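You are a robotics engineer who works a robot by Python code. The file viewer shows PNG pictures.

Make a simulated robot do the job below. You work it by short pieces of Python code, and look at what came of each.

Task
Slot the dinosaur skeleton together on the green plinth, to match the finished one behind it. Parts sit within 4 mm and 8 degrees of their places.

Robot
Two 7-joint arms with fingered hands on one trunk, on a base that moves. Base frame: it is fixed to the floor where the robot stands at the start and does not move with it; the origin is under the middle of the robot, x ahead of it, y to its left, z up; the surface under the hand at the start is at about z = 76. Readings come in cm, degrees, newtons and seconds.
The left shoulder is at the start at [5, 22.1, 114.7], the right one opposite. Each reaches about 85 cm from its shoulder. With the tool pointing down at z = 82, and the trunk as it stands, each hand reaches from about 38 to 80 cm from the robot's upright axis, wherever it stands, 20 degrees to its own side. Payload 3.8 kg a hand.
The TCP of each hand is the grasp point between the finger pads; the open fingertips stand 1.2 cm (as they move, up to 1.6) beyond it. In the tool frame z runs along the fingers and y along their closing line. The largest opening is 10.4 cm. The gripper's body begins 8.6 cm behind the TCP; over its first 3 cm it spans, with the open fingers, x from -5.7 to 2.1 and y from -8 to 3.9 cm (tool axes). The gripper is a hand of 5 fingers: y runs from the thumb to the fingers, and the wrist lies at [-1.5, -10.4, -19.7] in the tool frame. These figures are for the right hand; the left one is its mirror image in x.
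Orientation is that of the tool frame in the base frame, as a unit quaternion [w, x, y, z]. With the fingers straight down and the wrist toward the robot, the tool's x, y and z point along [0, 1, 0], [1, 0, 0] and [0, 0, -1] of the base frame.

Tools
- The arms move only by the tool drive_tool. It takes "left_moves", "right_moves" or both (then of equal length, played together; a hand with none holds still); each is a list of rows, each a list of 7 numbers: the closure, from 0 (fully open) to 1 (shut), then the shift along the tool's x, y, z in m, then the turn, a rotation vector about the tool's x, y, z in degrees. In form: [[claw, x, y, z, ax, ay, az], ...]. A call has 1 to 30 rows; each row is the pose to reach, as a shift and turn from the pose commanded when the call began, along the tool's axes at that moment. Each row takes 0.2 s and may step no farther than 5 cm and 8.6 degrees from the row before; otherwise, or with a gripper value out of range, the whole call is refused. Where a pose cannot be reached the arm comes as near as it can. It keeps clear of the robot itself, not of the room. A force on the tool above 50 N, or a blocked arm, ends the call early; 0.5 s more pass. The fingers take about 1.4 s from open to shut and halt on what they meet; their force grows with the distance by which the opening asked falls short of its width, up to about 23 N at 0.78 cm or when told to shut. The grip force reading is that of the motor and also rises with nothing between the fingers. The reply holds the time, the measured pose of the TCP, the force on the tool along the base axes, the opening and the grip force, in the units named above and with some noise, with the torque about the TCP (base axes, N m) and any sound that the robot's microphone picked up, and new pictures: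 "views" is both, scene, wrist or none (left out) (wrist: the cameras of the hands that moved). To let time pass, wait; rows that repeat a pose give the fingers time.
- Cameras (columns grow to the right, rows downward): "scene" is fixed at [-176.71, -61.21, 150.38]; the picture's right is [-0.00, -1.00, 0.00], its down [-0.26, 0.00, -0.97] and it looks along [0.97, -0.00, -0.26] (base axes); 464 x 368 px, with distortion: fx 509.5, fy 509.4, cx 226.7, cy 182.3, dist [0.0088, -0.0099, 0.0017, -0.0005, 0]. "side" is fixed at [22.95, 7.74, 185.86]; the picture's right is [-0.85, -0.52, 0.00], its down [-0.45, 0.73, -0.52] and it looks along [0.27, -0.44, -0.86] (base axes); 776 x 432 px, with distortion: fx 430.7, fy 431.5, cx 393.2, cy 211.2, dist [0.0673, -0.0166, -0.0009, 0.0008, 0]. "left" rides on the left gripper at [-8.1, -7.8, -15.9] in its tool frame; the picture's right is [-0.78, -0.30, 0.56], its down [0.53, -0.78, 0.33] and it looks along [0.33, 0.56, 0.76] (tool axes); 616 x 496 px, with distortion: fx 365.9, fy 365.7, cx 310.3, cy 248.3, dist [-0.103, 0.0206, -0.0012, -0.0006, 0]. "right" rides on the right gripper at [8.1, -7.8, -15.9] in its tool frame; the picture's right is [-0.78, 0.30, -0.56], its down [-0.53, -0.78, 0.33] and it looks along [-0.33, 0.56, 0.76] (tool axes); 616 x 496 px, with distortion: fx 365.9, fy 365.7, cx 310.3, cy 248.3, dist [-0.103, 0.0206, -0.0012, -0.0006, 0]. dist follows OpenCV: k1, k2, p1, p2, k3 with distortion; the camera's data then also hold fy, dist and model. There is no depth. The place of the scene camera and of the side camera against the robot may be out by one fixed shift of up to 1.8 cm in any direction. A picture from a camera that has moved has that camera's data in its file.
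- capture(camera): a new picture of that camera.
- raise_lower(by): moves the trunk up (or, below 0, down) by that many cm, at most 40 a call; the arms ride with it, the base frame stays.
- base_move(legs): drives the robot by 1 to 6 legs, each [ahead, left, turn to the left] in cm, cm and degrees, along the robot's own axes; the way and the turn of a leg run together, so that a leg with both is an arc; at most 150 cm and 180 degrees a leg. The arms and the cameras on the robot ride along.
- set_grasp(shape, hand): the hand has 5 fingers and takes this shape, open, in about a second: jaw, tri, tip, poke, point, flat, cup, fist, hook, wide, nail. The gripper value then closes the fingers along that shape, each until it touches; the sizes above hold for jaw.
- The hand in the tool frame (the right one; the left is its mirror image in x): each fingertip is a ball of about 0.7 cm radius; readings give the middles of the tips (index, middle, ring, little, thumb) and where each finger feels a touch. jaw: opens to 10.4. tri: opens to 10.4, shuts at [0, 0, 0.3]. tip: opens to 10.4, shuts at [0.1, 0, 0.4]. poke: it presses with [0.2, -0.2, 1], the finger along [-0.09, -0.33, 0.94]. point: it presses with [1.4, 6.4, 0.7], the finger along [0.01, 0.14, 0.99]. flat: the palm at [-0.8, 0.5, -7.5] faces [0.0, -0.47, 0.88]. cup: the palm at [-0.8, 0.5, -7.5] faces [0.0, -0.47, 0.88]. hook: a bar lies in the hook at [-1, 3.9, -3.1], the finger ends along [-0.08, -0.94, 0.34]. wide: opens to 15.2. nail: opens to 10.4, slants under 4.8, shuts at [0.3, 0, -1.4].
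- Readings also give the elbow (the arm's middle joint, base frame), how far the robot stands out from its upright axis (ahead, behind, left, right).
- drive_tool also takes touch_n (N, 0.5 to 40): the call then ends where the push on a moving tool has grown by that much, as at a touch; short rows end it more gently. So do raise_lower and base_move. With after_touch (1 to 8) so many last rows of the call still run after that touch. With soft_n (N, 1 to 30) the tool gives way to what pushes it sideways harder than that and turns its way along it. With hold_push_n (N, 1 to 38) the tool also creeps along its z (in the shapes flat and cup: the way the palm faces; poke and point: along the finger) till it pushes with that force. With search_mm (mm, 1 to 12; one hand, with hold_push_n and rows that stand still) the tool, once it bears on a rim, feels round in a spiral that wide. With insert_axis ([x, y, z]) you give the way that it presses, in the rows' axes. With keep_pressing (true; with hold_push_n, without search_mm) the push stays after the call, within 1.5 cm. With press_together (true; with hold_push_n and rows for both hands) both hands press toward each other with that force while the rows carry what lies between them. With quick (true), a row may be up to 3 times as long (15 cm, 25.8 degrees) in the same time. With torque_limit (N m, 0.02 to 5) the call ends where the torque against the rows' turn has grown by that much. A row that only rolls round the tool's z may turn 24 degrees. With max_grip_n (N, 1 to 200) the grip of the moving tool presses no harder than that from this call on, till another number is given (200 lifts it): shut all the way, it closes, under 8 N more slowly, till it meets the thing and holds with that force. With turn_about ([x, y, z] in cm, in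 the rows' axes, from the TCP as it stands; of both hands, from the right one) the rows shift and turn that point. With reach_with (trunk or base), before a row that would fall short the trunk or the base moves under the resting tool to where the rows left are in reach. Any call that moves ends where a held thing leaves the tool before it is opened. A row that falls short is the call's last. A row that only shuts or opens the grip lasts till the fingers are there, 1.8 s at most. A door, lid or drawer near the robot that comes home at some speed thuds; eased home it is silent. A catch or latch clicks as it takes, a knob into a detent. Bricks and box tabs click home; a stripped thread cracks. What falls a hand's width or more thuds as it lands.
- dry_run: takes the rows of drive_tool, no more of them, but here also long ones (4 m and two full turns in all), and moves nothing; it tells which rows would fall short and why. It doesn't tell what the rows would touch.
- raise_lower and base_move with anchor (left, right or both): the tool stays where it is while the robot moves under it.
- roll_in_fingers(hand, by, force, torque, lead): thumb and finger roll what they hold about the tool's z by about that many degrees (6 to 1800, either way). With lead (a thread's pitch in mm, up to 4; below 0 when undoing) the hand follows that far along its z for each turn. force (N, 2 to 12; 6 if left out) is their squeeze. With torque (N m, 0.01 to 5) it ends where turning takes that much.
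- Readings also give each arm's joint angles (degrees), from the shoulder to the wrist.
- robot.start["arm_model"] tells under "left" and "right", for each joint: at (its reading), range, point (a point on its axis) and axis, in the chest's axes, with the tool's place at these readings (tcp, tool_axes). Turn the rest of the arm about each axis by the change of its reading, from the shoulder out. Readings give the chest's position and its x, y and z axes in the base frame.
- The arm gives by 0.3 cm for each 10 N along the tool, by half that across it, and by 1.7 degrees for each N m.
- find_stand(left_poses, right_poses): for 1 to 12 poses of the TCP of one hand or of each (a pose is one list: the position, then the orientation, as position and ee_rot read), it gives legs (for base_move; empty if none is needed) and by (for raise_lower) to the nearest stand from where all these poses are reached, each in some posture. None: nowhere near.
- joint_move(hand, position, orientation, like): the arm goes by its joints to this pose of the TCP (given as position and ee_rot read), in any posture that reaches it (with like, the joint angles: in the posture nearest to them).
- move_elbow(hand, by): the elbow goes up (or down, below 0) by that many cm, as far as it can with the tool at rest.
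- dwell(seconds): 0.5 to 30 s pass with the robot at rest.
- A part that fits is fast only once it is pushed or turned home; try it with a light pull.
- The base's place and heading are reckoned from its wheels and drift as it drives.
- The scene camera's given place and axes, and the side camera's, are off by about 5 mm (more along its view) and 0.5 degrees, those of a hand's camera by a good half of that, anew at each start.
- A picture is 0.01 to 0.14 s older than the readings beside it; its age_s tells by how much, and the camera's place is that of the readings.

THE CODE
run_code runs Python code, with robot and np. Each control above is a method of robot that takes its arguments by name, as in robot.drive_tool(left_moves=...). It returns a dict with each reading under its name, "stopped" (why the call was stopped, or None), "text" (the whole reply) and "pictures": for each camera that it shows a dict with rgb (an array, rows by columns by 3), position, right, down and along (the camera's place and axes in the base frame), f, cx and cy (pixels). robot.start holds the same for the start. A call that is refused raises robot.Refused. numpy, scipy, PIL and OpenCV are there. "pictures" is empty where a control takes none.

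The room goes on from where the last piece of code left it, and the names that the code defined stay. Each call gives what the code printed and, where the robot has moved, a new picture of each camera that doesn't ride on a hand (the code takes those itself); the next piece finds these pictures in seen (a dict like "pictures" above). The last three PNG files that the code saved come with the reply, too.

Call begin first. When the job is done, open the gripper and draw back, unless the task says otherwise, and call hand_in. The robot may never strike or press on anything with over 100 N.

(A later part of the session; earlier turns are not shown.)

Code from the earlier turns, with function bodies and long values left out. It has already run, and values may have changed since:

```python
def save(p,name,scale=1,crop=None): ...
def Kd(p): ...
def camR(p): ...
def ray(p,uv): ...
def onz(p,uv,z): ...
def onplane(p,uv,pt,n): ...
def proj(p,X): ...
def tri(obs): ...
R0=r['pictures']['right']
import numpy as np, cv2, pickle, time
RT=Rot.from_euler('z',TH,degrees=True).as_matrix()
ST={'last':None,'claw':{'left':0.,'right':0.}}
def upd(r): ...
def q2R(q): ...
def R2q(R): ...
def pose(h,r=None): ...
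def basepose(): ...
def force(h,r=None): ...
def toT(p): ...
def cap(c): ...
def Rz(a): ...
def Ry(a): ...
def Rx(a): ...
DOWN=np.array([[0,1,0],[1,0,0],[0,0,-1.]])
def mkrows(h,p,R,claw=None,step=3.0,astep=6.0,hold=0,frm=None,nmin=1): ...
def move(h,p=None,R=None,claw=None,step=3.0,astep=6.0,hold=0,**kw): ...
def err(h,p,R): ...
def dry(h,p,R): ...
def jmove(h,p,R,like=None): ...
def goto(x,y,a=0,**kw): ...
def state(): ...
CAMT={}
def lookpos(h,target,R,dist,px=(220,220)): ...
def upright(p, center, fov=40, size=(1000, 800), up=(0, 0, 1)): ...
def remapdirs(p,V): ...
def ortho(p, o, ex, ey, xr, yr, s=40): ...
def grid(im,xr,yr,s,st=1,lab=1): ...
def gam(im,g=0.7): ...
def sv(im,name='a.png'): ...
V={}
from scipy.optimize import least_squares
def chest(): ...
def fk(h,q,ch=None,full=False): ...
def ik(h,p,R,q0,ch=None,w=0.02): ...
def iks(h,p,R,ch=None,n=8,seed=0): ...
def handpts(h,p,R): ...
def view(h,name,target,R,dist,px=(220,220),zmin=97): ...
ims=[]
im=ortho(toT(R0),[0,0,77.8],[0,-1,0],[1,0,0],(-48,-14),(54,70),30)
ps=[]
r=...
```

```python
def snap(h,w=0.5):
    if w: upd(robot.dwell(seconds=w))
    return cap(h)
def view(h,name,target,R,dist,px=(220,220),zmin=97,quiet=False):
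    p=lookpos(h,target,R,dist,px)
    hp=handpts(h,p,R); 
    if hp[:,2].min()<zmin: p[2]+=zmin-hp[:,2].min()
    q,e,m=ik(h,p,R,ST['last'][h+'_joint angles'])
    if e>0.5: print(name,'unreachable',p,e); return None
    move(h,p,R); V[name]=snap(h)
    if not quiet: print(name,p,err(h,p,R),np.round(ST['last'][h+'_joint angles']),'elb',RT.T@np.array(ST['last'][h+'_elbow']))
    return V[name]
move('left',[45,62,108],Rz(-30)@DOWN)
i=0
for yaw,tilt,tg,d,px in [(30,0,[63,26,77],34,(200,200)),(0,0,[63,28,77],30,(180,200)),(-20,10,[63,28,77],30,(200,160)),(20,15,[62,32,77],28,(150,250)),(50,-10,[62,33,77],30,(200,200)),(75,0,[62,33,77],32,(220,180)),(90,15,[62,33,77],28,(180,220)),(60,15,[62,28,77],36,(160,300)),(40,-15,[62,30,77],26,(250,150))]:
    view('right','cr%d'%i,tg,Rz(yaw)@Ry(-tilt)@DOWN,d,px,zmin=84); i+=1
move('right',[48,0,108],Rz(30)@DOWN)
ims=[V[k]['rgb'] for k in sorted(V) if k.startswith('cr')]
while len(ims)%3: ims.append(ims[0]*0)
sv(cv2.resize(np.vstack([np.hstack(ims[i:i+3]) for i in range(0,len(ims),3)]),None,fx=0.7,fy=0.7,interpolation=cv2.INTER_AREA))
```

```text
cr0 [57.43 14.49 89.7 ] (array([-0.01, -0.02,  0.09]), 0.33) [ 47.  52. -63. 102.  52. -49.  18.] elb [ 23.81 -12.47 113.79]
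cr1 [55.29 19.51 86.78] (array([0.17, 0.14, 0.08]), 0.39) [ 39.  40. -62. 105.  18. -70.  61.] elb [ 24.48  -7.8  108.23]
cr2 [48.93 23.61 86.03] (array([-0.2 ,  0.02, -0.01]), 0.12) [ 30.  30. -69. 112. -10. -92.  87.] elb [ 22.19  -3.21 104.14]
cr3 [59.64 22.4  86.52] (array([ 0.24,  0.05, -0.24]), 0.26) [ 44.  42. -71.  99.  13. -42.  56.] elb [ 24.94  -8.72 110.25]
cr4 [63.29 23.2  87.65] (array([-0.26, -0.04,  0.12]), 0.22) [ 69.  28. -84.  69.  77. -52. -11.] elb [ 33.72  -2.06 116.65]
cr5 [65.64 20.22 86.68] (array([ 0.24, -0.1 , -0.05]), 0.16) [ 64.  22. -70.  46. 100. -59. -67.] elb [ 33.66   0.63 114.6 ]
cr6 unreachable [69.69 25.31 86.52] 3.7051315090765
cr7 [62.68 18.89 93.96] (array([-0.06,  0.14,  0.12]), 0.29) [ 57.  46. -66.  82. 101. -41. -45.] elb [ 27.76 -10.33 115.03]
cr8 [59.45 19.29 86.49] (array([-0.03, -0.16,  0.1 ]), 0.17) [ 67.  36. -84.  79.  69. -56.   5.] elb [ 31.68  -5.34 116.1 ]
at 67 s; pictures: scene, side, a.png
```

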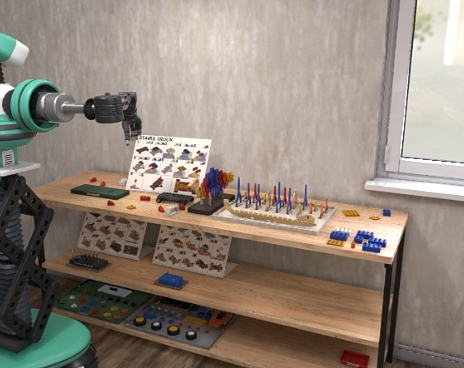

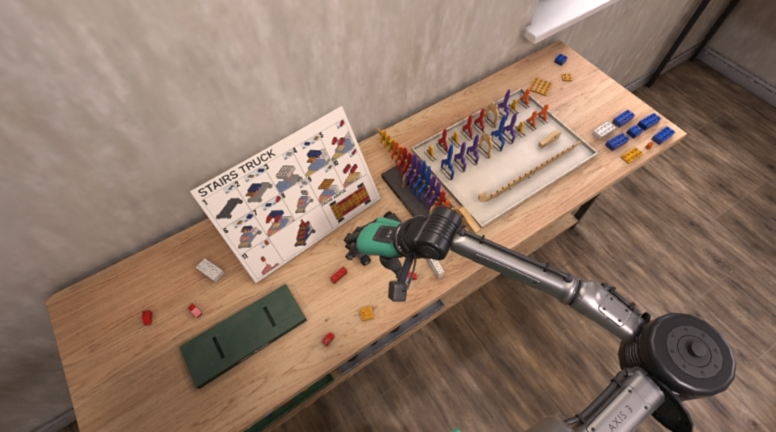

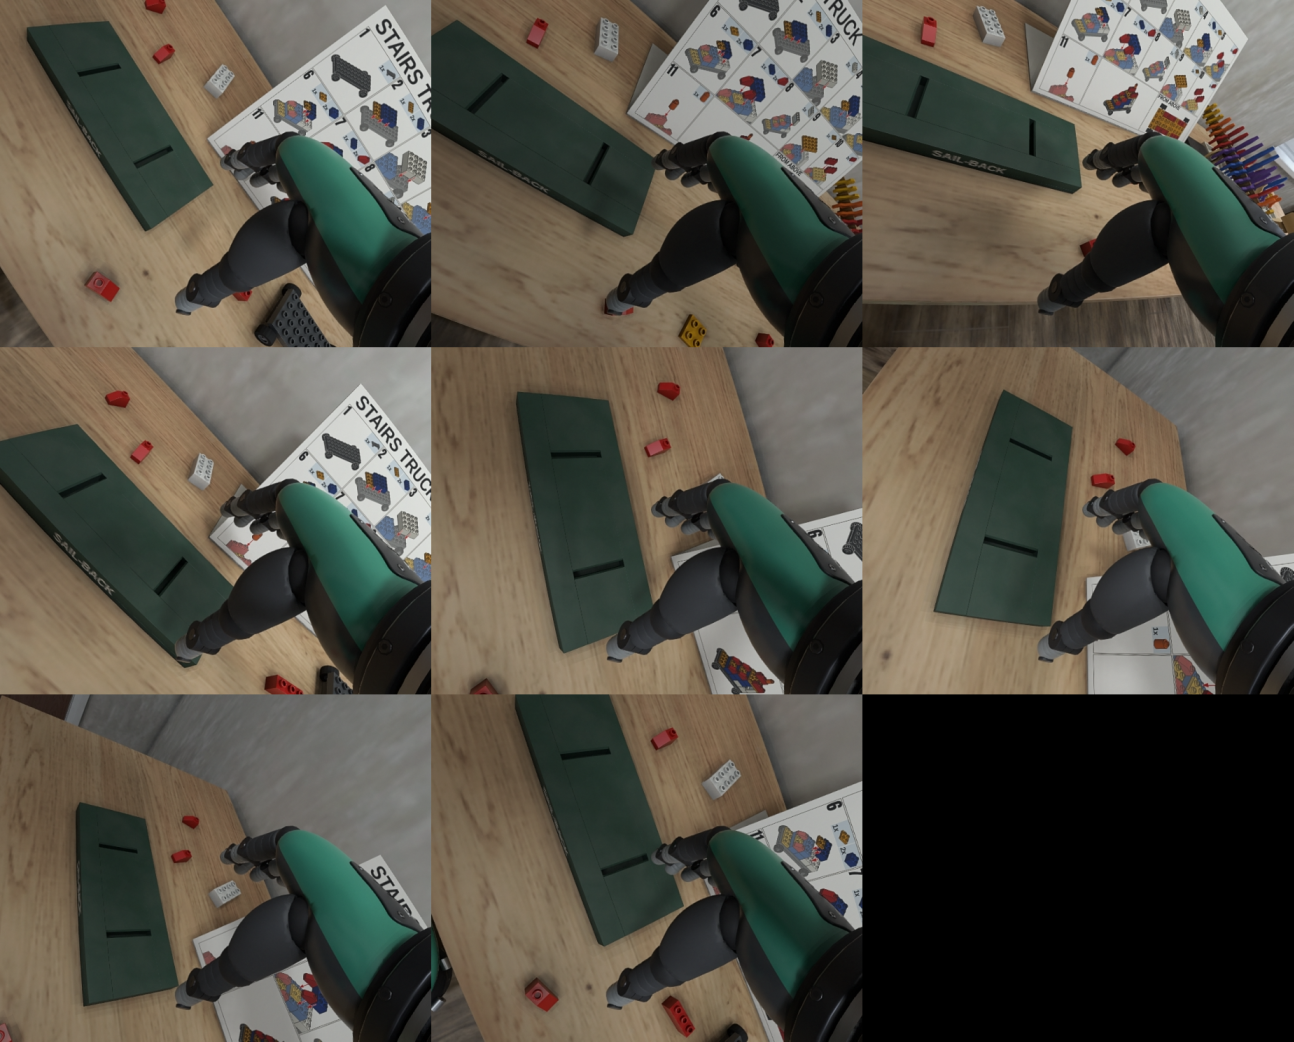

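```python
i=0
for yaw,tilt,tg,d,px in [(30,0,[63,32,77],34,(200,200)),(0,0,[63,30,77],30,(180,200)),(-20,10,[63,30,77],30,(200,160)),(20,15,[62,28,77],30,(150,250)),(50,-10,[62,28,77],30,(200,200)),(75,0,[62,28,77],32,(220,180)),(75,20,[60,28,77],32,(160,220)),(45,25,[62,30,77],38,(160,300)),(10,35,[62,30,77],36,(200,200))]:
    view('left','cl%d'%i,tg,Rz(-yaw)@Ry(-tilt)@DOWN,d,(620-px[0],px[1]),zmin=84); i+=1
move('left',[48,58,105],Rz(-30)@DOWN)
ims=[V[k]['rgb'] for k in sorted(V) if k.startswith('cl')]
while len(ims)%3: ims.append(ims[0]*0)
sv(cv2.resize(np.vstack([np.hstack(ims[i:i+3]) for i in range(0,len(ims),3)]),None,fx=0.6,fy=0.6,interpolation=cv2.INTER_AREA))
```

```text
cl0 [57.39 43.59 89.59] (array([ 0.08, -0.12,  0.18]), 0.26) [ 21.  24. -24. 101.  31. -71.  -2.] elb [ 20.51  64.12 102.22]
cl1 [55.23 38.56 86.69] (array([-0.11,  0.02, -0.07]), 0.49) [ 15.  12. -32. 103.  -3. -76.  35.] elb [18.02 57.81 99.03]
cl2 [48.88 34.45 86.03] (array([0.15, 0.01, 0.15]), 0.23) [ 12.  12. -51. 107. -29. -88.  69.] elb [15.97 57.25 98.51]
cl3 [58.47 38.09 87.29] (array([ 0.02, -0.1 , -0.16]), 0.2) [ 26.  33. -48. 102.  11. -48.  37.] elb [ 21.13  67.48 104.44]
cl4 [63.3  37.9  87.56] (array([ 0.  ,  0.03, -0.  ]), 0.2) [ 54.  22. -58.  68.  59. -64. -15.] elb [ 31.98  61.29 110.74]
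cl5 [65.69 40.85 86.57] (array([ 0.05, -0.08, -0.  ]), 0.35) [ 56.  18. -50.  47.  81. -65. -65.] elb [ 32.69  59.99 111.61]
cl6 [65.88 40.67 86.99] (array([-0.  ,  0.06,  0.14]), 0.11) [ 49.  19. -37.  45.  96. -64. -83.] elb [ 30.76  61.18 109.31]
cl7 [57.2  41.85 93.75] (array([-0.13,  0.11, -0.05]), 0.42) [ 20.  47. -35. 107.  62. -32. -16.] elb [ 17.72  73.38 107.16]
cl8 [45.72 40.16 88.26] (array([ 0.03, -0.09,  0.06]), 0.44) [-32.   3. -16. 124. -21. -20.  16.] elb [ -5.03  54.06 101.11]
at 89 s; pictures: scene, side, a.png
```

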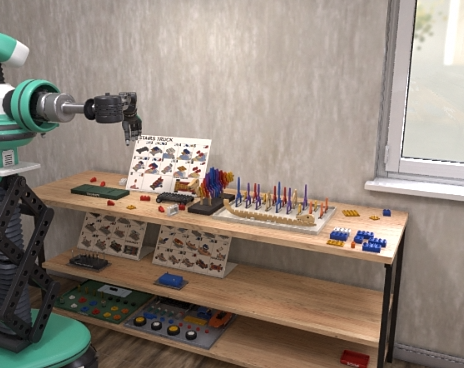

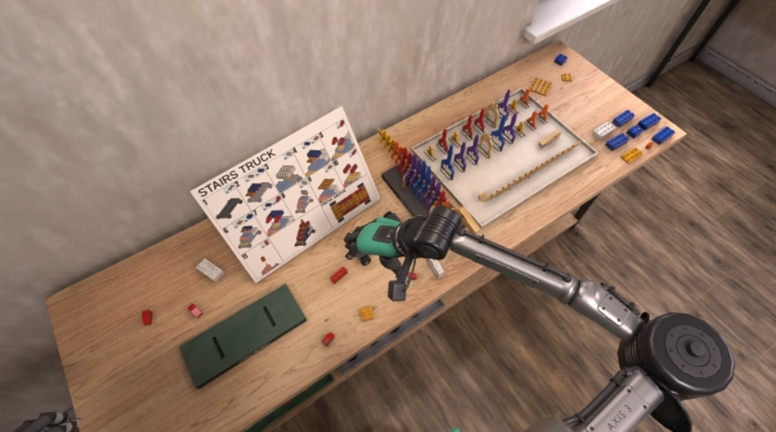

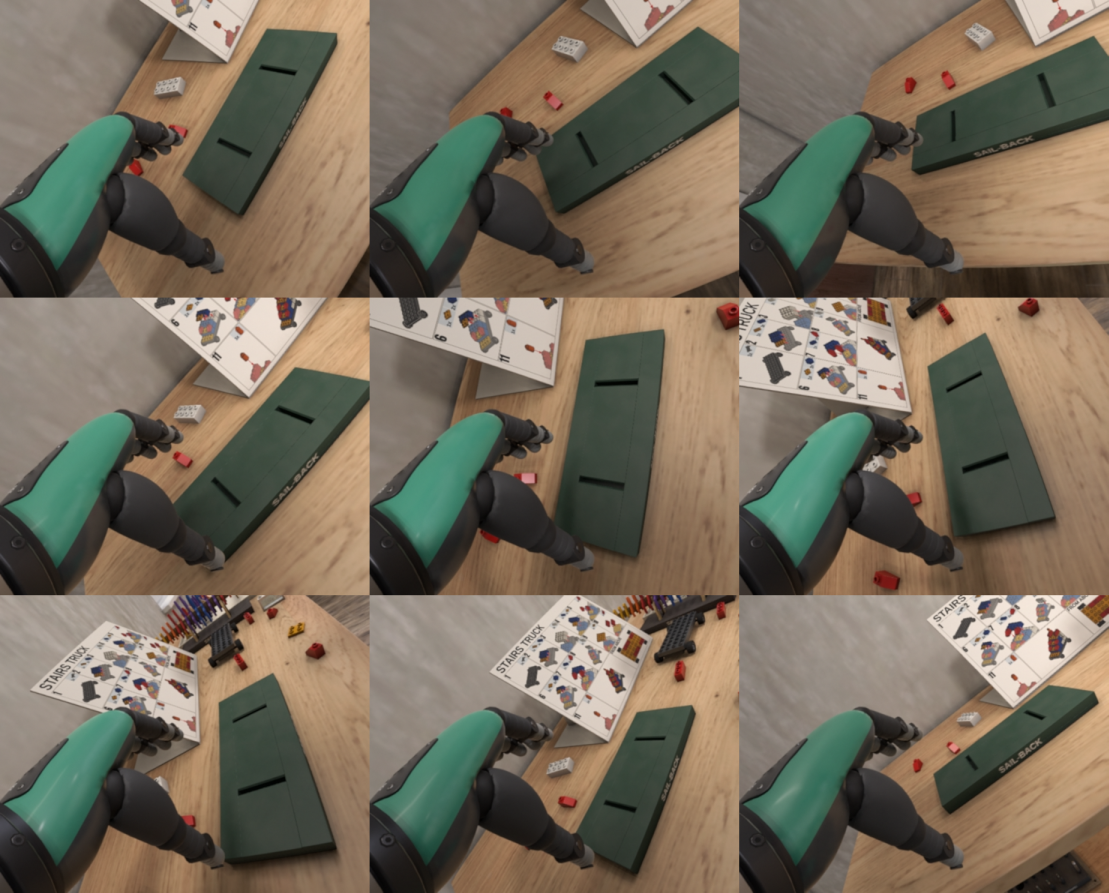

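```python
lib4=r'''
from scipy.ndimage import map_coordinates, gaussian_filter
from matplotlib.path import Path as MPath
'''
try:
    exec(lib4); print('mpl ok')
except Exception as e: print(e)
lib4=r'''
from scipy.ndimage import map_coordinates, gaussian_filter
def T4(p,R):
    T=np.eye(4); T[:3,:3]=R; T[:3,3]=p; return T
def dT(v): return T4(v[:3],cv2.Rodrigues(np.radians(np.array(v[3:6],float)))[0])
def inv(T): return T4(-T[:3,:3].T@T[:3,3],T[:3,:3].T)
def ap(T,X): return np.asarray(X,float)@T[:3,:3].T+T[:3,3]
def camT(p): return T4(p['position'],camR(p))
def withT(p,T):
    q=dict(p); q['position']=T[:3,3].copy(); q['right'],q['down'],q['along']=T[:3,0].copy(),T[:3,1].copy(),T[:3,2].copy(); return q
def pc(p,c):
    d=p['dist']; z=np.maximum(c[:,2],1e-3); x=c[:,0]/z; y=c[:,1]/z; r2=x*x+y*y; k=1+d[0]*r2+d[1]*r2*r2
    return np.stack([p['f']*(x*k+2*d[2]*x*y+d[3]*(r2+2*x*x))+p['cx'],p['fy']*(y*k+d[2]*(r2+2*y*y)+2*d[3]*x*y)+p['cy']],1)
def inpoly(poly,P):
    x,y=P[:,0,None],P[:,1,None]; a=poly[None]; b=np.roll(poly,-1,0)[None]
    c=((a[...,1]>y)!=(b[...,1]>y))&(x<(b[...,0]-a[...,0])*(y-a[...,1])/(b[...,1]-a[...,1]+1e-12)+a[...,0])
    return c.sum(1)%2==1
def ccw(poly):
    poly=np.array(poly,float); A=np.sum(poly[:,0]*np.roll(poly[:,1],-1)-np.roll(poly[:,0],-1)*poly[:,1])
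    return poly if A>0 else poly[::-1].copy()
def plate_samples(poly,t,c,sp=0.2):
    # plate in local x-z plane, thickness along y; c camera in local frame. returns (edge idx, frac, side, kind)
    n=len(poly); e=np.roll(poly,-1,0)-poly; L=np.linalg.norm(e,axis=1); no=np.stack([e[:,1],-e[:,0]],1)/L[:,None]
    A=np.sum(poly[:,0]*np.roll(poly[:,1],-1)-np.roll(poly[:,0],-1)*poly[:,1])
    if A<0: no=-no
    s=1. if c[1]>0 else -1.; facevis=abs(c[1])>t/2
    vis=((c[[0,2]]-poly)*no).sum(1)>0
    I=[];F=[];Sd=[]
    for i in range(n):
        k=max(1,int(round(L[i]/sp))); f=(np.arange(k)+.5)/k
        if facevis: sides=[-s] if vis[i] else [s]
        else: sides=[-1,1] if vis[i] else []
        for sd in sides: I+=[i]*k; F+=list(f); Sd+=[sd]*k
    I=np.array(I,int);F=np.array(F);Sd=np.array(Sd,float)
    P2=poly[I]+e[I]*F[:,None]; X=np.stack([P2[:,0],Sd*t/2,P2[:,1]],1)
    Tn=np.stack([e[I,0],0*F,e[I,1]],1)/L[I,None]
    O=np.stack([no[I,0],Sd,no[I,1]],1)
    # cross edges at convex corners where the side faces switch visibility
    for i in range(n):
        j=(i-1)%n
        if vis[i]!=vis[j] and np.sign(A)*(e[j,0]*e[i,1]-e[j,1]*e[i,0])>0:
            for sd in (-0.4,0.4):
                I=np.r_[I,i];F=np.r_[F,0];Sd=np.r_[Sd,sd]
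                X=np.vstack([X,[poly[i,0],sd*t/2,poly[i,1]]]); Tn=np.vstack([Tn,[0,1,0]]); m=no[i]+no[j]; O=np.vstack([O,[m[0],0,m[1]]])
    # outward normal of the silhouette plane
    v=X-c; N=np.cross(Tn,v); N/=np.linalg.norm(N,axis=1)[:,None]+1e-12; N*=np.sign((N*O).sum(1))[:,None]
    ok=~plate_hit(poly,t,c,X+N*0.06)
    return I[ok],F[ok],Sd[ok],X[ok],N[ok]
def plate_hit(poly,t,c,X,front_only=False):
    v=X-c; hit=np.zeros(len(X),bool)
    for y in np.linspace(-t/2,t/2,7):
        s=(y-c[1])/(v[:,1]+1e-9); Q=c+v*s[:,None]
        hit|=inpoly(poly,Q[:,[0,2]])&(s>0)&((s<1) if front_only else True)
    return hit
def plate_pts(poly,t,I,F,Sd):
    P2=poly[I]+(np.roll(poly,-1,0)-poly)[I]*F[:,None]; return np.stack([P2[:,0],Sd*t/2,P2[:,1]],1)
def search(ch,uv,nn,rng,mask=None,thr=0.,prior=None):
    # ch high inside the object. finds the falling edge along nn
    s=np.arange(-rng-1,rng+1.01,0.25); tt=np.stack([-nn[:,1],nn[:,0]],1)
    prof=0
    for k in (-0.8,0,0.8):
        Q=uv[:,None]+nn[:,None]*s[None,:,None]+tt[:,None]*k
        prof=prof+map_coordinates(ch,[Q[...,1],Q[...,0]],order=1,mode='nearest')/3
    g=(prof[:,:-6]-prof[:,6:])/1.5; sg=s[3:-3]
    w=np.exp(-0.5*(sg/(prior or max(rng*0.8,1.5)))**2)
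    j=np.argmax(g*w,1); ar=np.arange(len(j))
    for _ in range(4):
        j=np.clip(j,1,len(sg)-2); j=j+np.where(g[ar,j+1]>g[ar,j],1,np.where(g[ar,j-1]>g[ar,j],-1,0))
    edge=(j>0)&(j<len(sg)-1); j=np.clip(j,1,len(sg)-2)
    idx=np.clip(j[:,None]+np.arange(-5,6),0,len(sg)-1); gw=np.maximum(g[ar[:,None],idx]-0.55*g[ar,j][:,None],0)
    off=(gw*sg[idx]).sum(1)/(gw.sum(1)+1e-9); st=g[ar,j]
    H,W=ch.shape; Q=uv+nn*off[:,None]
    ok=edge&(st>thr)&(Q[:,0]>3)&(Q[:,0]<W-4)&(Q[:,1]>3)&(Q[:,1]<H-4)
    if mask is not None: ok&=~mask[np.clip(Q[:,1],0,H-1).astype(int),np.clip(Q[:,0],0,W-1).astype(int)]
    return Q,ok,st
def imgn(p,Tco,X,N):
    c=ap(Tco,X); uv=pc(p,c); 
    v=X-inv(Tco)[:3,3]; tn=np.cross(N,v); tn/=np.linalg.norm(tn,axis=1)[:,None]
    tt=pc(p,ap(Tco,X+tn*0.02))-uv; nn=np.stack([tt[:,1],-tt[:,0]],1); nn/=np.linalg.norm(nn,axis=1)[:,None]+1e-12
    nn*=np.sign(((pc(p,ap(Tco,X+N*0.02))-uv)*nn).sum(1))[:,None]
    good=(c[:,2]>3)&(np.abs(c[:,0]/np.maximum(c[:,2],1e-3))<1.1)&(np.abs(c[:,1]/np.maximum(c[:,2],1e-3))<0.9)
    return uv,nn,good
'''
exec(lib4); open('lib4.py','w').write(lib4)
# hand masks (jaw open)
def polymask(pts):
    m=np.zeros((496,616),np.uint8); cv2.fillPoly(m,[np.array(pts,np.int32)],1); return m>0
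hm=np.array([(308,232),(325,205),(355,195),(400,180),(440,185),(500,228),(616,320),(616,496),(490,496),(430,385),(345,425),(310,445),(260,458),(242,435),(265,390),(315,355),(345,305),(385,285),(350,272),(320,255)])
HM={'right':polymask(hm),'left':polymask(np.c_[620-hm[:,0],hm[:,1]])}
# plinth local frame: origin top centre; x toward wall, y left
def plinth_edges(dm,c,sp=0.4):
    W,L,H,sy,sl,sw=dm
    E=[]  # (a,b,outward,kind) in unit-free param form
    return E
PLP=np.array([[-1,-1],[1,-1],[1,1],[-1,1.]])
def box_samples(c,dm,sp=0.4):
    W,L,H,sy,sl,sw=dm; U=[];N=[];Kn=[]
    cs=PLP*[W/2,L/2]
    vis=[]
    for i in range(4):
        a,b=cs[i],cs[(i+1)%4]; e=b-a; l=np.linalg.norm(e); no=np.array([e[1],-e[0]])/l
        v=(c[:2]-a)@no>0; vis.append(v)
        for f in np.arange(0.3/l,1-0.3/l,sp/l):
            u=PLP[i]+(PLP[(i+1)%4]-PLP[i])*f; z=-1. if v else 0.
            U.append([u[0]/2,u[1]/2,z,0,0,0]); X=np.array([u[0]*W/2,u[1]*L/2,z*H]); n=np.cross([e[0],e[1],0],X-c); n/=np.linalg.norm(n)
            n*=np.sign(n@[no[0],no[1],-1 if v else 1]); N.append(n); Kn.append(1 if v else 0)
    for i in range(4):
        if vis[i]!=vis[i-1]:
            for z in (-.25,-.5,-.75):
                u=PLP[i]; U.append([u[0]/2,u[1]/2,z,0,0,0]); X=np.array([u[0]*W/2,u[1]*L/2,z*H]); n=np.cross([0,0,1],X-c); n/=np.linalg.norm(n); n*=np.sign(n[:2]@u); N.append(n); Kn.append(0)
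    for s in (-1,1):
        for sd in (-1,1):
            for f in np.linspace(-.45,.45,14):
                U.append([0,0,0,s,f,sd/2]); X=np.array([f*sl,s*sy+sd*sw/2,0]); n=np.cross([1,0,0],X-c); n/=np.linalg.norm(n); n*=np.sign(n[1]*sd); N.append(n); Kn.append(2)
            for f in (-.15,.15):
                U.append([0,0,0,s,sd/2,f]); X=np.array([sd*sl/2,s*sy+f*sw,0]); n=np.cross([0,1,0],X-c); n/=np.linalg.norm(n); n*=np.sign(n[0]*sd); N.append(n); Kn.append(2)
    return np.array(U),np.array(N),np.array(Kn)
def box_pts(U,dm):
    W,L,H,sy,sl,sw=dm
    return np.stack([U[:,0]*W+U[:,4]*sl,U[:,1]*L+U[:,3]*sy+U[:,5]*sw,U[:,2]*H],1)
def ch_plinth(p):
    if 'chp' not in p:
        f=p['rgb'].astype(np.float32); p['chp']=(-gaussian_filter(f[...,0]*0.7+f[...,1]*0.3,0.5))
    return p['chp']
names=[k for k in sorted(V) if k[:2] in('cr','cl')]
x=np.r_[63.3,29.9,77.8,0.5, 10.9,28.1,1.8,6.6,5.85,0.75, np.zeros(12), np.zeros(4)]
def unp(x):
    return T4(x[:3],Rz(x[3])),x[4:10],{'right':dT(x[10:16]),'left':dT(x[16:22])},{'right':x[22:24],'left':x[24:26]}
for it,rg in enumerate((12,10,6,4,3,2,2)):
    Tp,dm,HE,bi=unp(x); D=[]
    for n in names:
        p=V[n]; Tco=inv(camT(p)@HE[p['cam']])@Tp
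        U,N,Kn=box_samples(inv(Tco)[:3,3],dm); uv,nn,good=imgn(p,Tco,box_pts(U,dm),N)
        Q,ok,st=search(ch_plinth(p),uv,nn,rg,HM[p['cam']],thr=2); ok&=good&((st>10)|(Kn==2))
        if it<2: ok&=Kn<2
        D.append((p,U[ok],Q[ok],nn[ok],Kn[ok],camT(p)))
    def res(x,sep=False):
        Tp,dm,HE,bi=unp(x); out=[]
        for p,U,Q,nn,Kn,Tc in D:
            out.append(((pc(p,ap(inv(Tc@HE[p['cam']])@Tp,box_pts(U,dm)))-Q)*nn).sum(1)+bi[p['cam']][(Kn==2).astype(int)])
        if sep: return out
        return np.r_[np.concatenate(out),x[10:22]*0.5,x[22:]*3,(x[7:10]-[6.6,5.85,0.75])*1]
    s=least_squares(res,x,loss='cauchy',f_scale=max(0.4,rg/5)); x=s.x
print(np.round(x,3).tolist())
for n,rr in zip(names,res(x,True)): print(n,len(rr),np.round(np.median(np.abs(rr)),2),np.round(np.percentile(np.abs(rr),90),2))
```

```text
No module named 'matplotlib'
[62.832, 30.155, 78.141, 1.234, 10.957, 27.94, 2.039, 6.626, 5.891, 0.832, -0.419, -0.28, -0.955, -0.121, 0.82, -0.416, -0.434, 0.085, 0.241, 0.559, 1.133, 0.123, 0.899, 0.031, 0.134, -0.1]
cl0 215 1.12 1.82
cl1 213 0.3 0.92
cl2 215 0.29 1.39
cl3 218 0.38 0.81
cl4 222 0.41 1.16
cl5 219 1.05 1.6
cl6 224 0.66 1.85
cl7 226 0.25 0.89
cl8 254 0.18 1.31
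cr0 246 0.23 0.67
cr1 209 0.66 1.49
cr2 211 0.47 1.16
cr3 186 0.21 1.11
cr4 193 0.87 1.83
cr5 247 0.39 1.26
cr7 258 0.33 1.09
cr8 157 0.44 1.96
at 89 s; pictures: none, as the robot has not moved
```

```python
x0=np.r_[x,np.zeros(6*len(names))]
from scipy.sparse import lil_matrix
x=x0.copy()
for it,rg in enumerate((4,3,2,2)):
    Tp,dm,HE,bi=unp(x); D=[]
    for i,n in enumerate(names):
        p=V[n]; Tt=camT(p)@inv(T4(*CAMT[p['cam']])); Tn=T4(*CAMT[p['cam']])
        Tco=inv(Tt@dT(x[26+6*i:32+6*i])@Tn@HE[p['cam']])@Tp
        U,N,Kn=box_samples(inv(Tco)[:3,3],dm); uv,nn,good=imgn(p,Tco,box_pts(U,dm),N)
        Q,ok,st=search(ch_plinth(p),uv,nn,rg,HM[p['cam']],thr=3); ok&=good&((st>10)|(Kn==2))
        D.append((p,U[ok],Q[ok],nn[ok],Kn[ok],Tt,Tn))
    def res(x,sep=False):
        Tp,dm,HE,bi=unp(x); out=[]
        for i,(p,U,Q,nn,Kn,Tt,Tn) in enumerate(D):
            out.append((((pc(p,ap(inv(Tt@dT(x[26+6*i:32+6*i])@Tn@HE[p['cam']])@Tp,box_pts(U,dm)))-Q)*nn).sum(1)+bi[p['cam']][(Kn==2).astype(int)])*np.where(Kn==2,0.5,1))
        if sep: return out
        return np.concatenate(out)
    def tot(x):
        r=res(x); r=np.sign(r)*np.sqrt(np.log1p((r/0.3)**2))*0.5
        return np.r_[r,x[10:22]/0.3,x[22:26]/0.3,(x[26:].reshape(-1,6)/[.07,.07,.07,.15,.15,.15]).ravel()]
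    s=least_squares(tot,x,max_nfev=12); x=s.x
print(np.round(x[:26],3).tolist())
for i,(n,rr) in enumerate(zip(names,res(x,True))): print(n,len(rr),np.round(np.median(np.abs(rr)),2),np.round(np.percentile(np.abs(rr),90),2),x[26+6*i:32+6*i])
```

```text
[62.812, 30.175, 78.21, 1.476, 10.991, 27.9, 2.099, 6.627, 5.891, 0.955, -0.194, -0.272, -0.616, -0.08, 0.331, -0.469, -0.071, -0.007, 0.026, 0.341, 0.391, 0.052, 0.043, 0.103, 0.021, -0.354]
cl0 235 0.1 0.31 [ 0.04 -0.14  0.01  0.13  0.01  0.01]
cl1 213 0.14 0.44 [ 0.03 -0.03 -0.09 -0.05 -0.07  0.02]
cl2 209 0.12 0.3 [-0.04 -0.01  0.03  0.1  -0.04 -0.03]
cl3 218 0.1 0.29 [ 0.04  0.05 -0.05  0.02  0.03  0.03]
cl4 224 0.09 0.31 [-0.03  0.07  0.03 -0.09 -0.11  0.13]
cl5 219 0.07 0.21 [ 0.08  0.01  0.07 -0.09  0.05  0.01]
cl6 228 0.06 0.2 [ 0.03  0.01 -0.05 -0.04  0.08 -0.16]
cl7 226 0.09 0.22 [-0.1  -0.01 -0.05  0.   -0.08  0.03]
cl8 254 0.08 0.44 [-0.05  0.04  0.11 -0.01  0.03  0.05]
cr0 256 0.11 0.33 [ 0.1   0.02 -0.01 -0.09 -0.09 -0.01]
cr1 215 0.07 0.22 [-0.06 -0.09 -0.08  0.08  0.05  0.05]
cr2 217 0.07 0.26 [ 0.05  0.05 -0.06 -0.04  0.02 -0.02]
cr3 210 0.12 0.85 [-0.03 -0.12  0.02 -0.01 -0.01  0.01]
cr4 237 0.15 0.45 [ 0.02  0.07  0.05  0.04 -0.13 -0.04]
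cr5 236 0.09 0.36 [ 0.03 -0.02  0.02 -0.04  0.06  0.  ]
cr7 247 0.09 0.23 [ 0.   -0.01 -0.    0.04 -0.05 -0.04]
cr8 204 0.08 0.26 [-0.09  0.09  0.02  0.03 -0.01  0.  ]
at 89 s; pictures: none, as the robot has not moved
```

```python
Tp0,PDM,HE,bi=unp(x); PDM=np.array(PDM)
_cap0=cap
def cap(c):
    p=_cap0(c)
    if c in ('left','right'):
        Tn=T4(*CAMT[c]); Tt=camT(p)@inv(Tn); p=withT(p,camT(p)@HE[c]); p['Tt']=Tt; p['cal']=True
    return p
for k in V:
    if not V[k].get('cal'):
        c=V[k]['cam']; Tt=camT(V[k])@inv(T4(*CAMT[c])); V[k]=withT(V[k],camT(V[k])@HE[c]); V[k]['Tt']=Tt; V[k]['cal']=True
TC={h:T4(*CAMT[h])@HE[h] for h in ('left','right')}
pickle.dump((V,HE,CAMT,PDM,Tp0),open('cal.pkl','wb'))
upd(robot.set_grasp(shape='tip',hand='right'))
Rr=Rz(0)@DOWN
move('right',[55,22,98],Rr,claw=0.9,hold=8)
print(ST['last']['right_fingertips'],ST['last']['right_finger_gap'])
R=Rz(-65)@Ry(-45)@DOWN
p=lookpos('left',[55,22,101],R,30,(440,200)); print(p,handpts('left',p,R),ik('left',p,R,ST['last']['left_joint angles']))
```

```text
[[0.12, 1.18, 0.35], [-0.86, -0.4, -4.67], [-2.45, -0.71, -5.64], [-3.76, -0.81, -6.23], [0.0, -1.35, 0.33]] 1.13
[ 57.54  36.81 102.36] [[ 59.06  32.13 105.82]
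 [ 62.84  35.61 107.1 ]
 [ 56.04  40.01  97.41]
 [ 43.11  48.57 108.09]
 [ 49.9   56.73 108.94]] (array([ 17.44,  25.17, -13.57,  99.65,  94.33, -53.61, -61.07]), np.float64(0.0006844925867093995), np.float64(44.353530064974834))
at 94 s; pictures: scene, side
```

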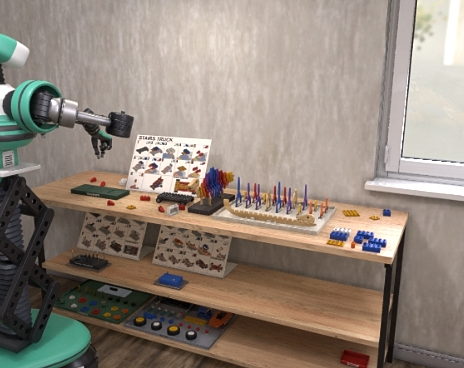

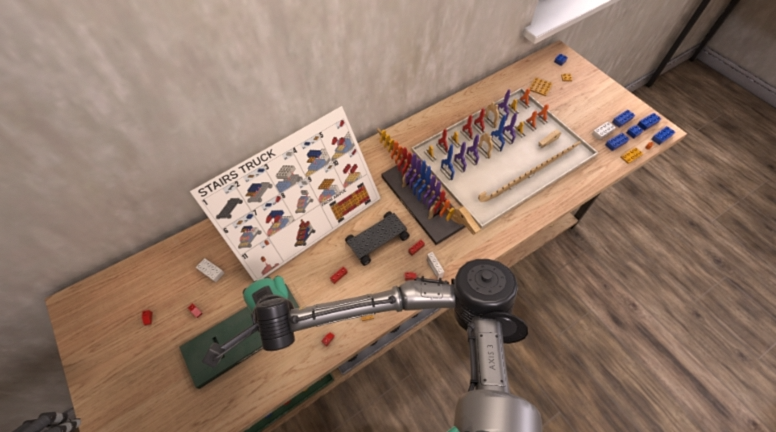

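```python
p=lookpos('left',[55,22,100],R,33,(440,200))
move('left',p,R); V['h1l']=snap('left'); V['h1r']=cap('right')
def drawtips(p,r=None):
    r=r or ST['last']; im=p['rgb'].copy(); pt,Rt=pose('right',r)
    return [(proj(p,pt+Rt@np.array(t)),0.7*p['f']/np.linalg.norm(pt+Rt@np.array(t)-p['position'])) for t in r['right_fingertips']]
def crop(p,c,hw,s,circ=(),pts=(),g=0.7):
    x0,y0=int(c[0]-hw),int(c[1]-hw)
    M=np.array([[s,0,-x0*s],[0,s,-y0*s]],float)
    im=gam(cv2.warpAffine(p['rgb'],M,(int(2*hw*s),int(2*hw*s)),flags=cv2.INTER_CUBIC),g)
    for uv,r_ in circ: cv2.circle(im,(int((uv[0]-x0)*s*16),int((uv[1]-y0)*s*16)),int(r_*s*16),(255,255,0),1,cv2.LINE_AA,4)
    for P_,col in pts:
        for uv in np.reshape(P_,(-1,2)): cv2.circle(im,(int((uv[0]-x0)*s*16),int((uv[1]-y0)*s*16)),16,col,-1,cv2.LINE_AA,4)
    return im
pt,Rt=pose('right')
a=crop(V['h1r'],(330,310),75,4,drawtips(V['h1r']),g=0.55)
b=grid(gam(ortho(V['h1l'],pt,Rt[:,1],-Rt[:,2],(-7.5,7.5),(-3,12),40),0.6),(-7.5,7.5),(-3,12),40)
upd(robot.set_grasp(shape='tri',hand='right')); move('right',claw=0.9,hold=8); print(ST['last']['right_fingertips'],ST['last']['right_finger_gap'])
V['h2l']=snap('left'); V['h2r']=cap('right'); pt,Rt=pose('right')
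c=crop(V['h2r'],(330,310),75,4,drawtips(V['h2r']),g=0.55)
d=grid(gam(ortho(V['h2l'],pt,Rt[:,1],-Rt[:,2],(-7.5,7.5),(-3,12),40),0.6),(-7.5,7.5),(-3,12),40)
sv(np.vstack([np.hstack([a,b]),np.hstack([c,d])]))
```

```text
[[0.88, 1.19, 0.42], [-0.84, 1.29, 0.4], [-2.46, -0.68, -5.46], [-3.48, -0.74, -6.11], [-0.04, -1.3, 0.25]] 0.82
at 102 s; pictures: scene, side, a.png
```

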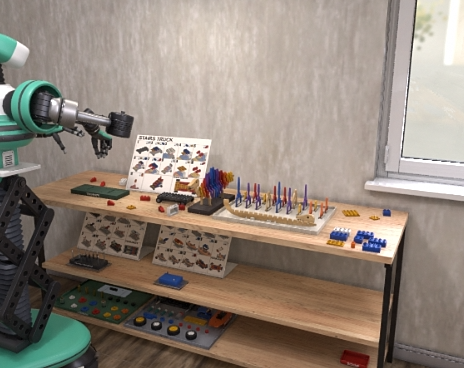

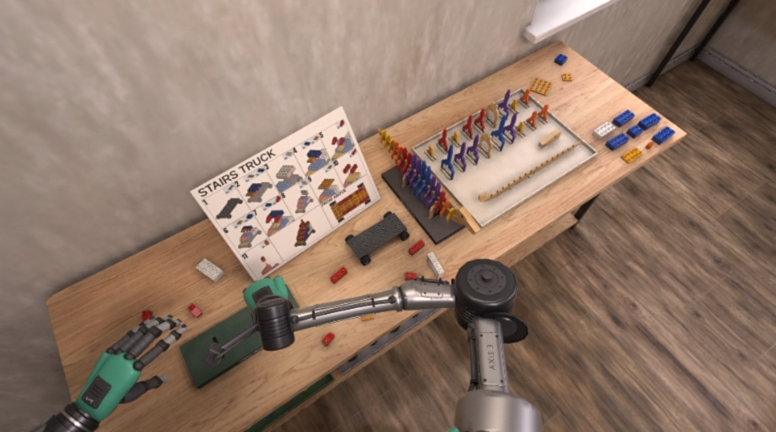

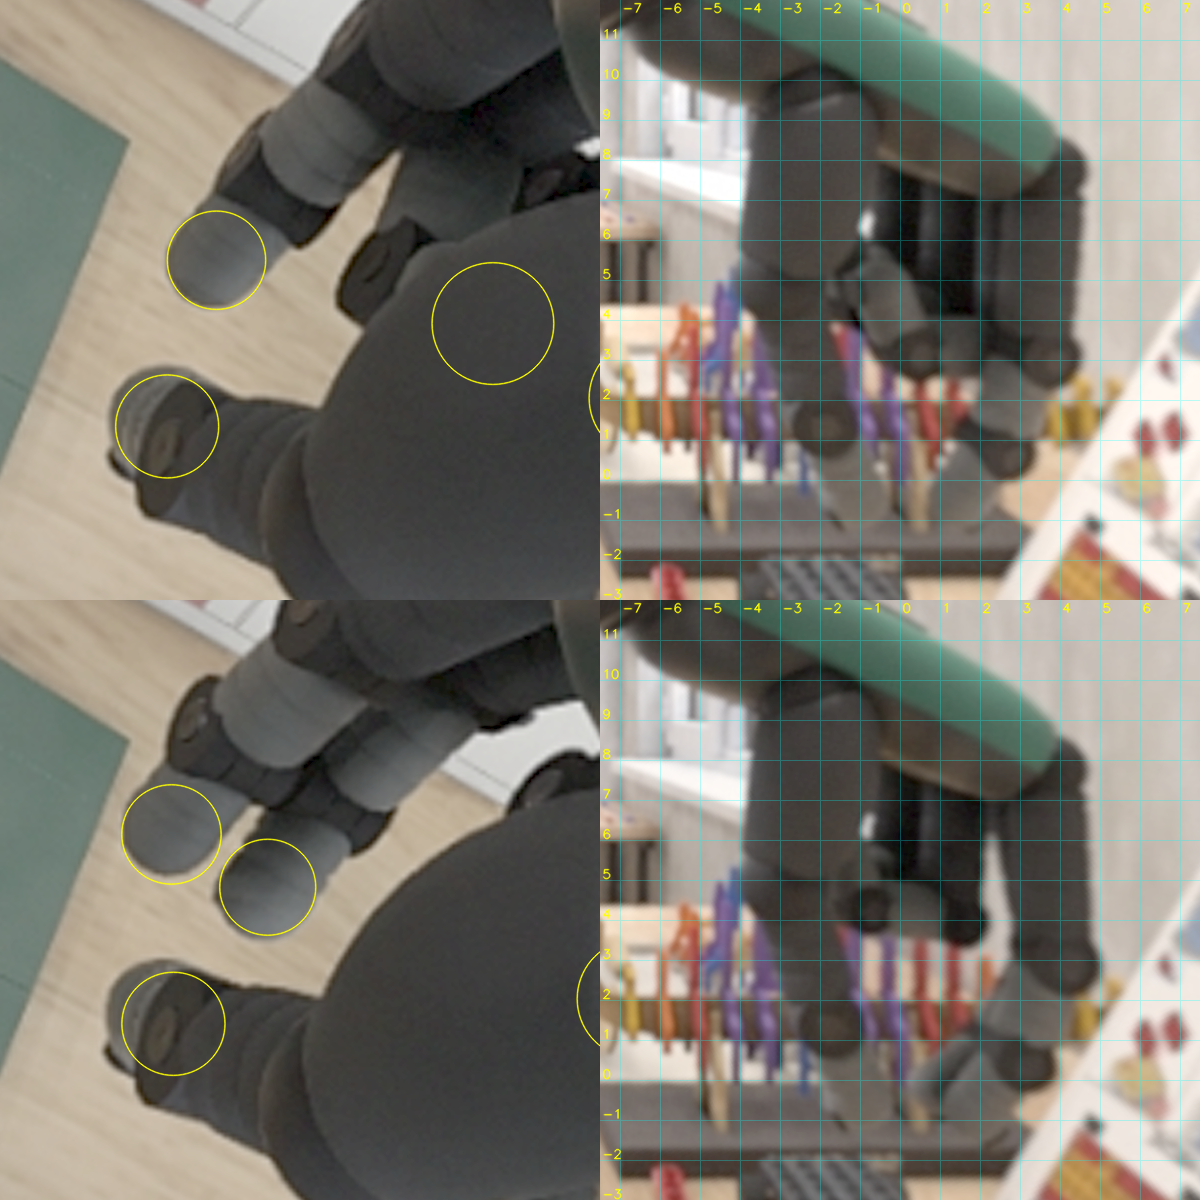

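```python
picks={'B5':{'t2':(459,340),'t3':(227,162),'t4':(559,342)},'P6':{'t2':(463,463),'t3':(292,288),'t4':(600,430)},'Y7':{'t2':(415,637),'t3':(315,465),'t4':(589,559)},
'O8':{'t2':(466,729),'t3':(405,520),'t4':(667,596)},'Rb5':{'t2':(550,426),'t3':(333,215),'t4':(565,370)},'B1':{'t2':(377,78),'t4':(312,104)},'P2':{'t2':(376,163),'t4':(353,193)},
'P3':{'t2':(393,224),'t3':(60,40),'t4':(413,250)},'Rb2':{'t2':(482,239),'t3':(146,19),'t4':(410,223)},'Rb4':{'t2':(525,357),'t3':(268,148),'t4':(513,320)},'Pb7':{'t2':(643,564),'t3':(485,320)},
'Yb8':{'t2':(590,713),'t3':(482,464),'t4':(676,555)},'Ob9':{'t3':(562,510),'t4':(741,586)},'Yb1':{'t2':(431,237),'t3':(73,29)},'Yb3':{'t3':(183,149),'t4':(429,317)},
'neck':{'t2':(48,64),'t4':(20,192)},'tail':{'t3':(228,910),'t4':(628,888)},'corner':{'t2':(672,866),'t3':(587,552)}}
TOP={}
for k,o in picks.items():
    X,e=tri([(V[n],(np.array(uv)-0.5)/2) for n,uv in o.items()]); TOP[k]=X; print(k,X,np.abs(e).max())
def face(n,Y,X0,zr=(75.5,90),hw=4,s=40):
    return grid(gam(ortho(V[n],[X0,Y,0],[1,0,0],[0,0,1],(-hw,hw),zr,s),0.7),(-hw,hw),zr,s)
ims=[face('t3',TOP['B5'][1]-.3,TOP['B5'][0]),face('t3',(TOP['B5'][1]+TOP['P3'][1])/2-.3,TOP['B5'][0]),face('t2',TOP['P6'][1]-.3,TOP['P6'][0]),face('t3',TOP['Rb2'][1]-.3,TOP['Rb2'][0])]
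sv(np.hstack(ims))
```

```text
B5 [ 75.43 -59.65  89.81] 1.6
P6 [ 75.56 -64.65  87.67] 1.5
Y7 [ 75.62 -69.64  80.86] 1.9
O8 [ 75.83 -74.57  82.74] 1.6
Rb5 [ 83.98 -59.6   85.21] 1.8
B1 [ 74.77 -40.29  89.87] 0.1
P2 [ 74.96 -45.07  87.63] 0.1
P3 [ 75.23 -49.85  87.61] 1.6
Rb2 [ 83.62 -44.77  85.13] 1.1
Rb4 [ 83.84 -54.64  85.2 ] 1.1
Pb7 [ 83.14 -69.86  88.6 ] 1.0
Yb8 [ 84.42 -74.37  80.76] 1.1
Ob9 [ 85.33 -79.37  82.22] 0.1
Yb1 [ 82.23 -41.76  82.04] 0.9
Yb3 [ 83.88 -49.66  80.73] 0.0
neck [ 60.12 -40.08  83.4 ] 0.2
tail [ 61.18 -81.28  78.22] 0.7
corner [ 88.59 -82.7   78.49] 1.2
at 102 s; pictures: a.png
```

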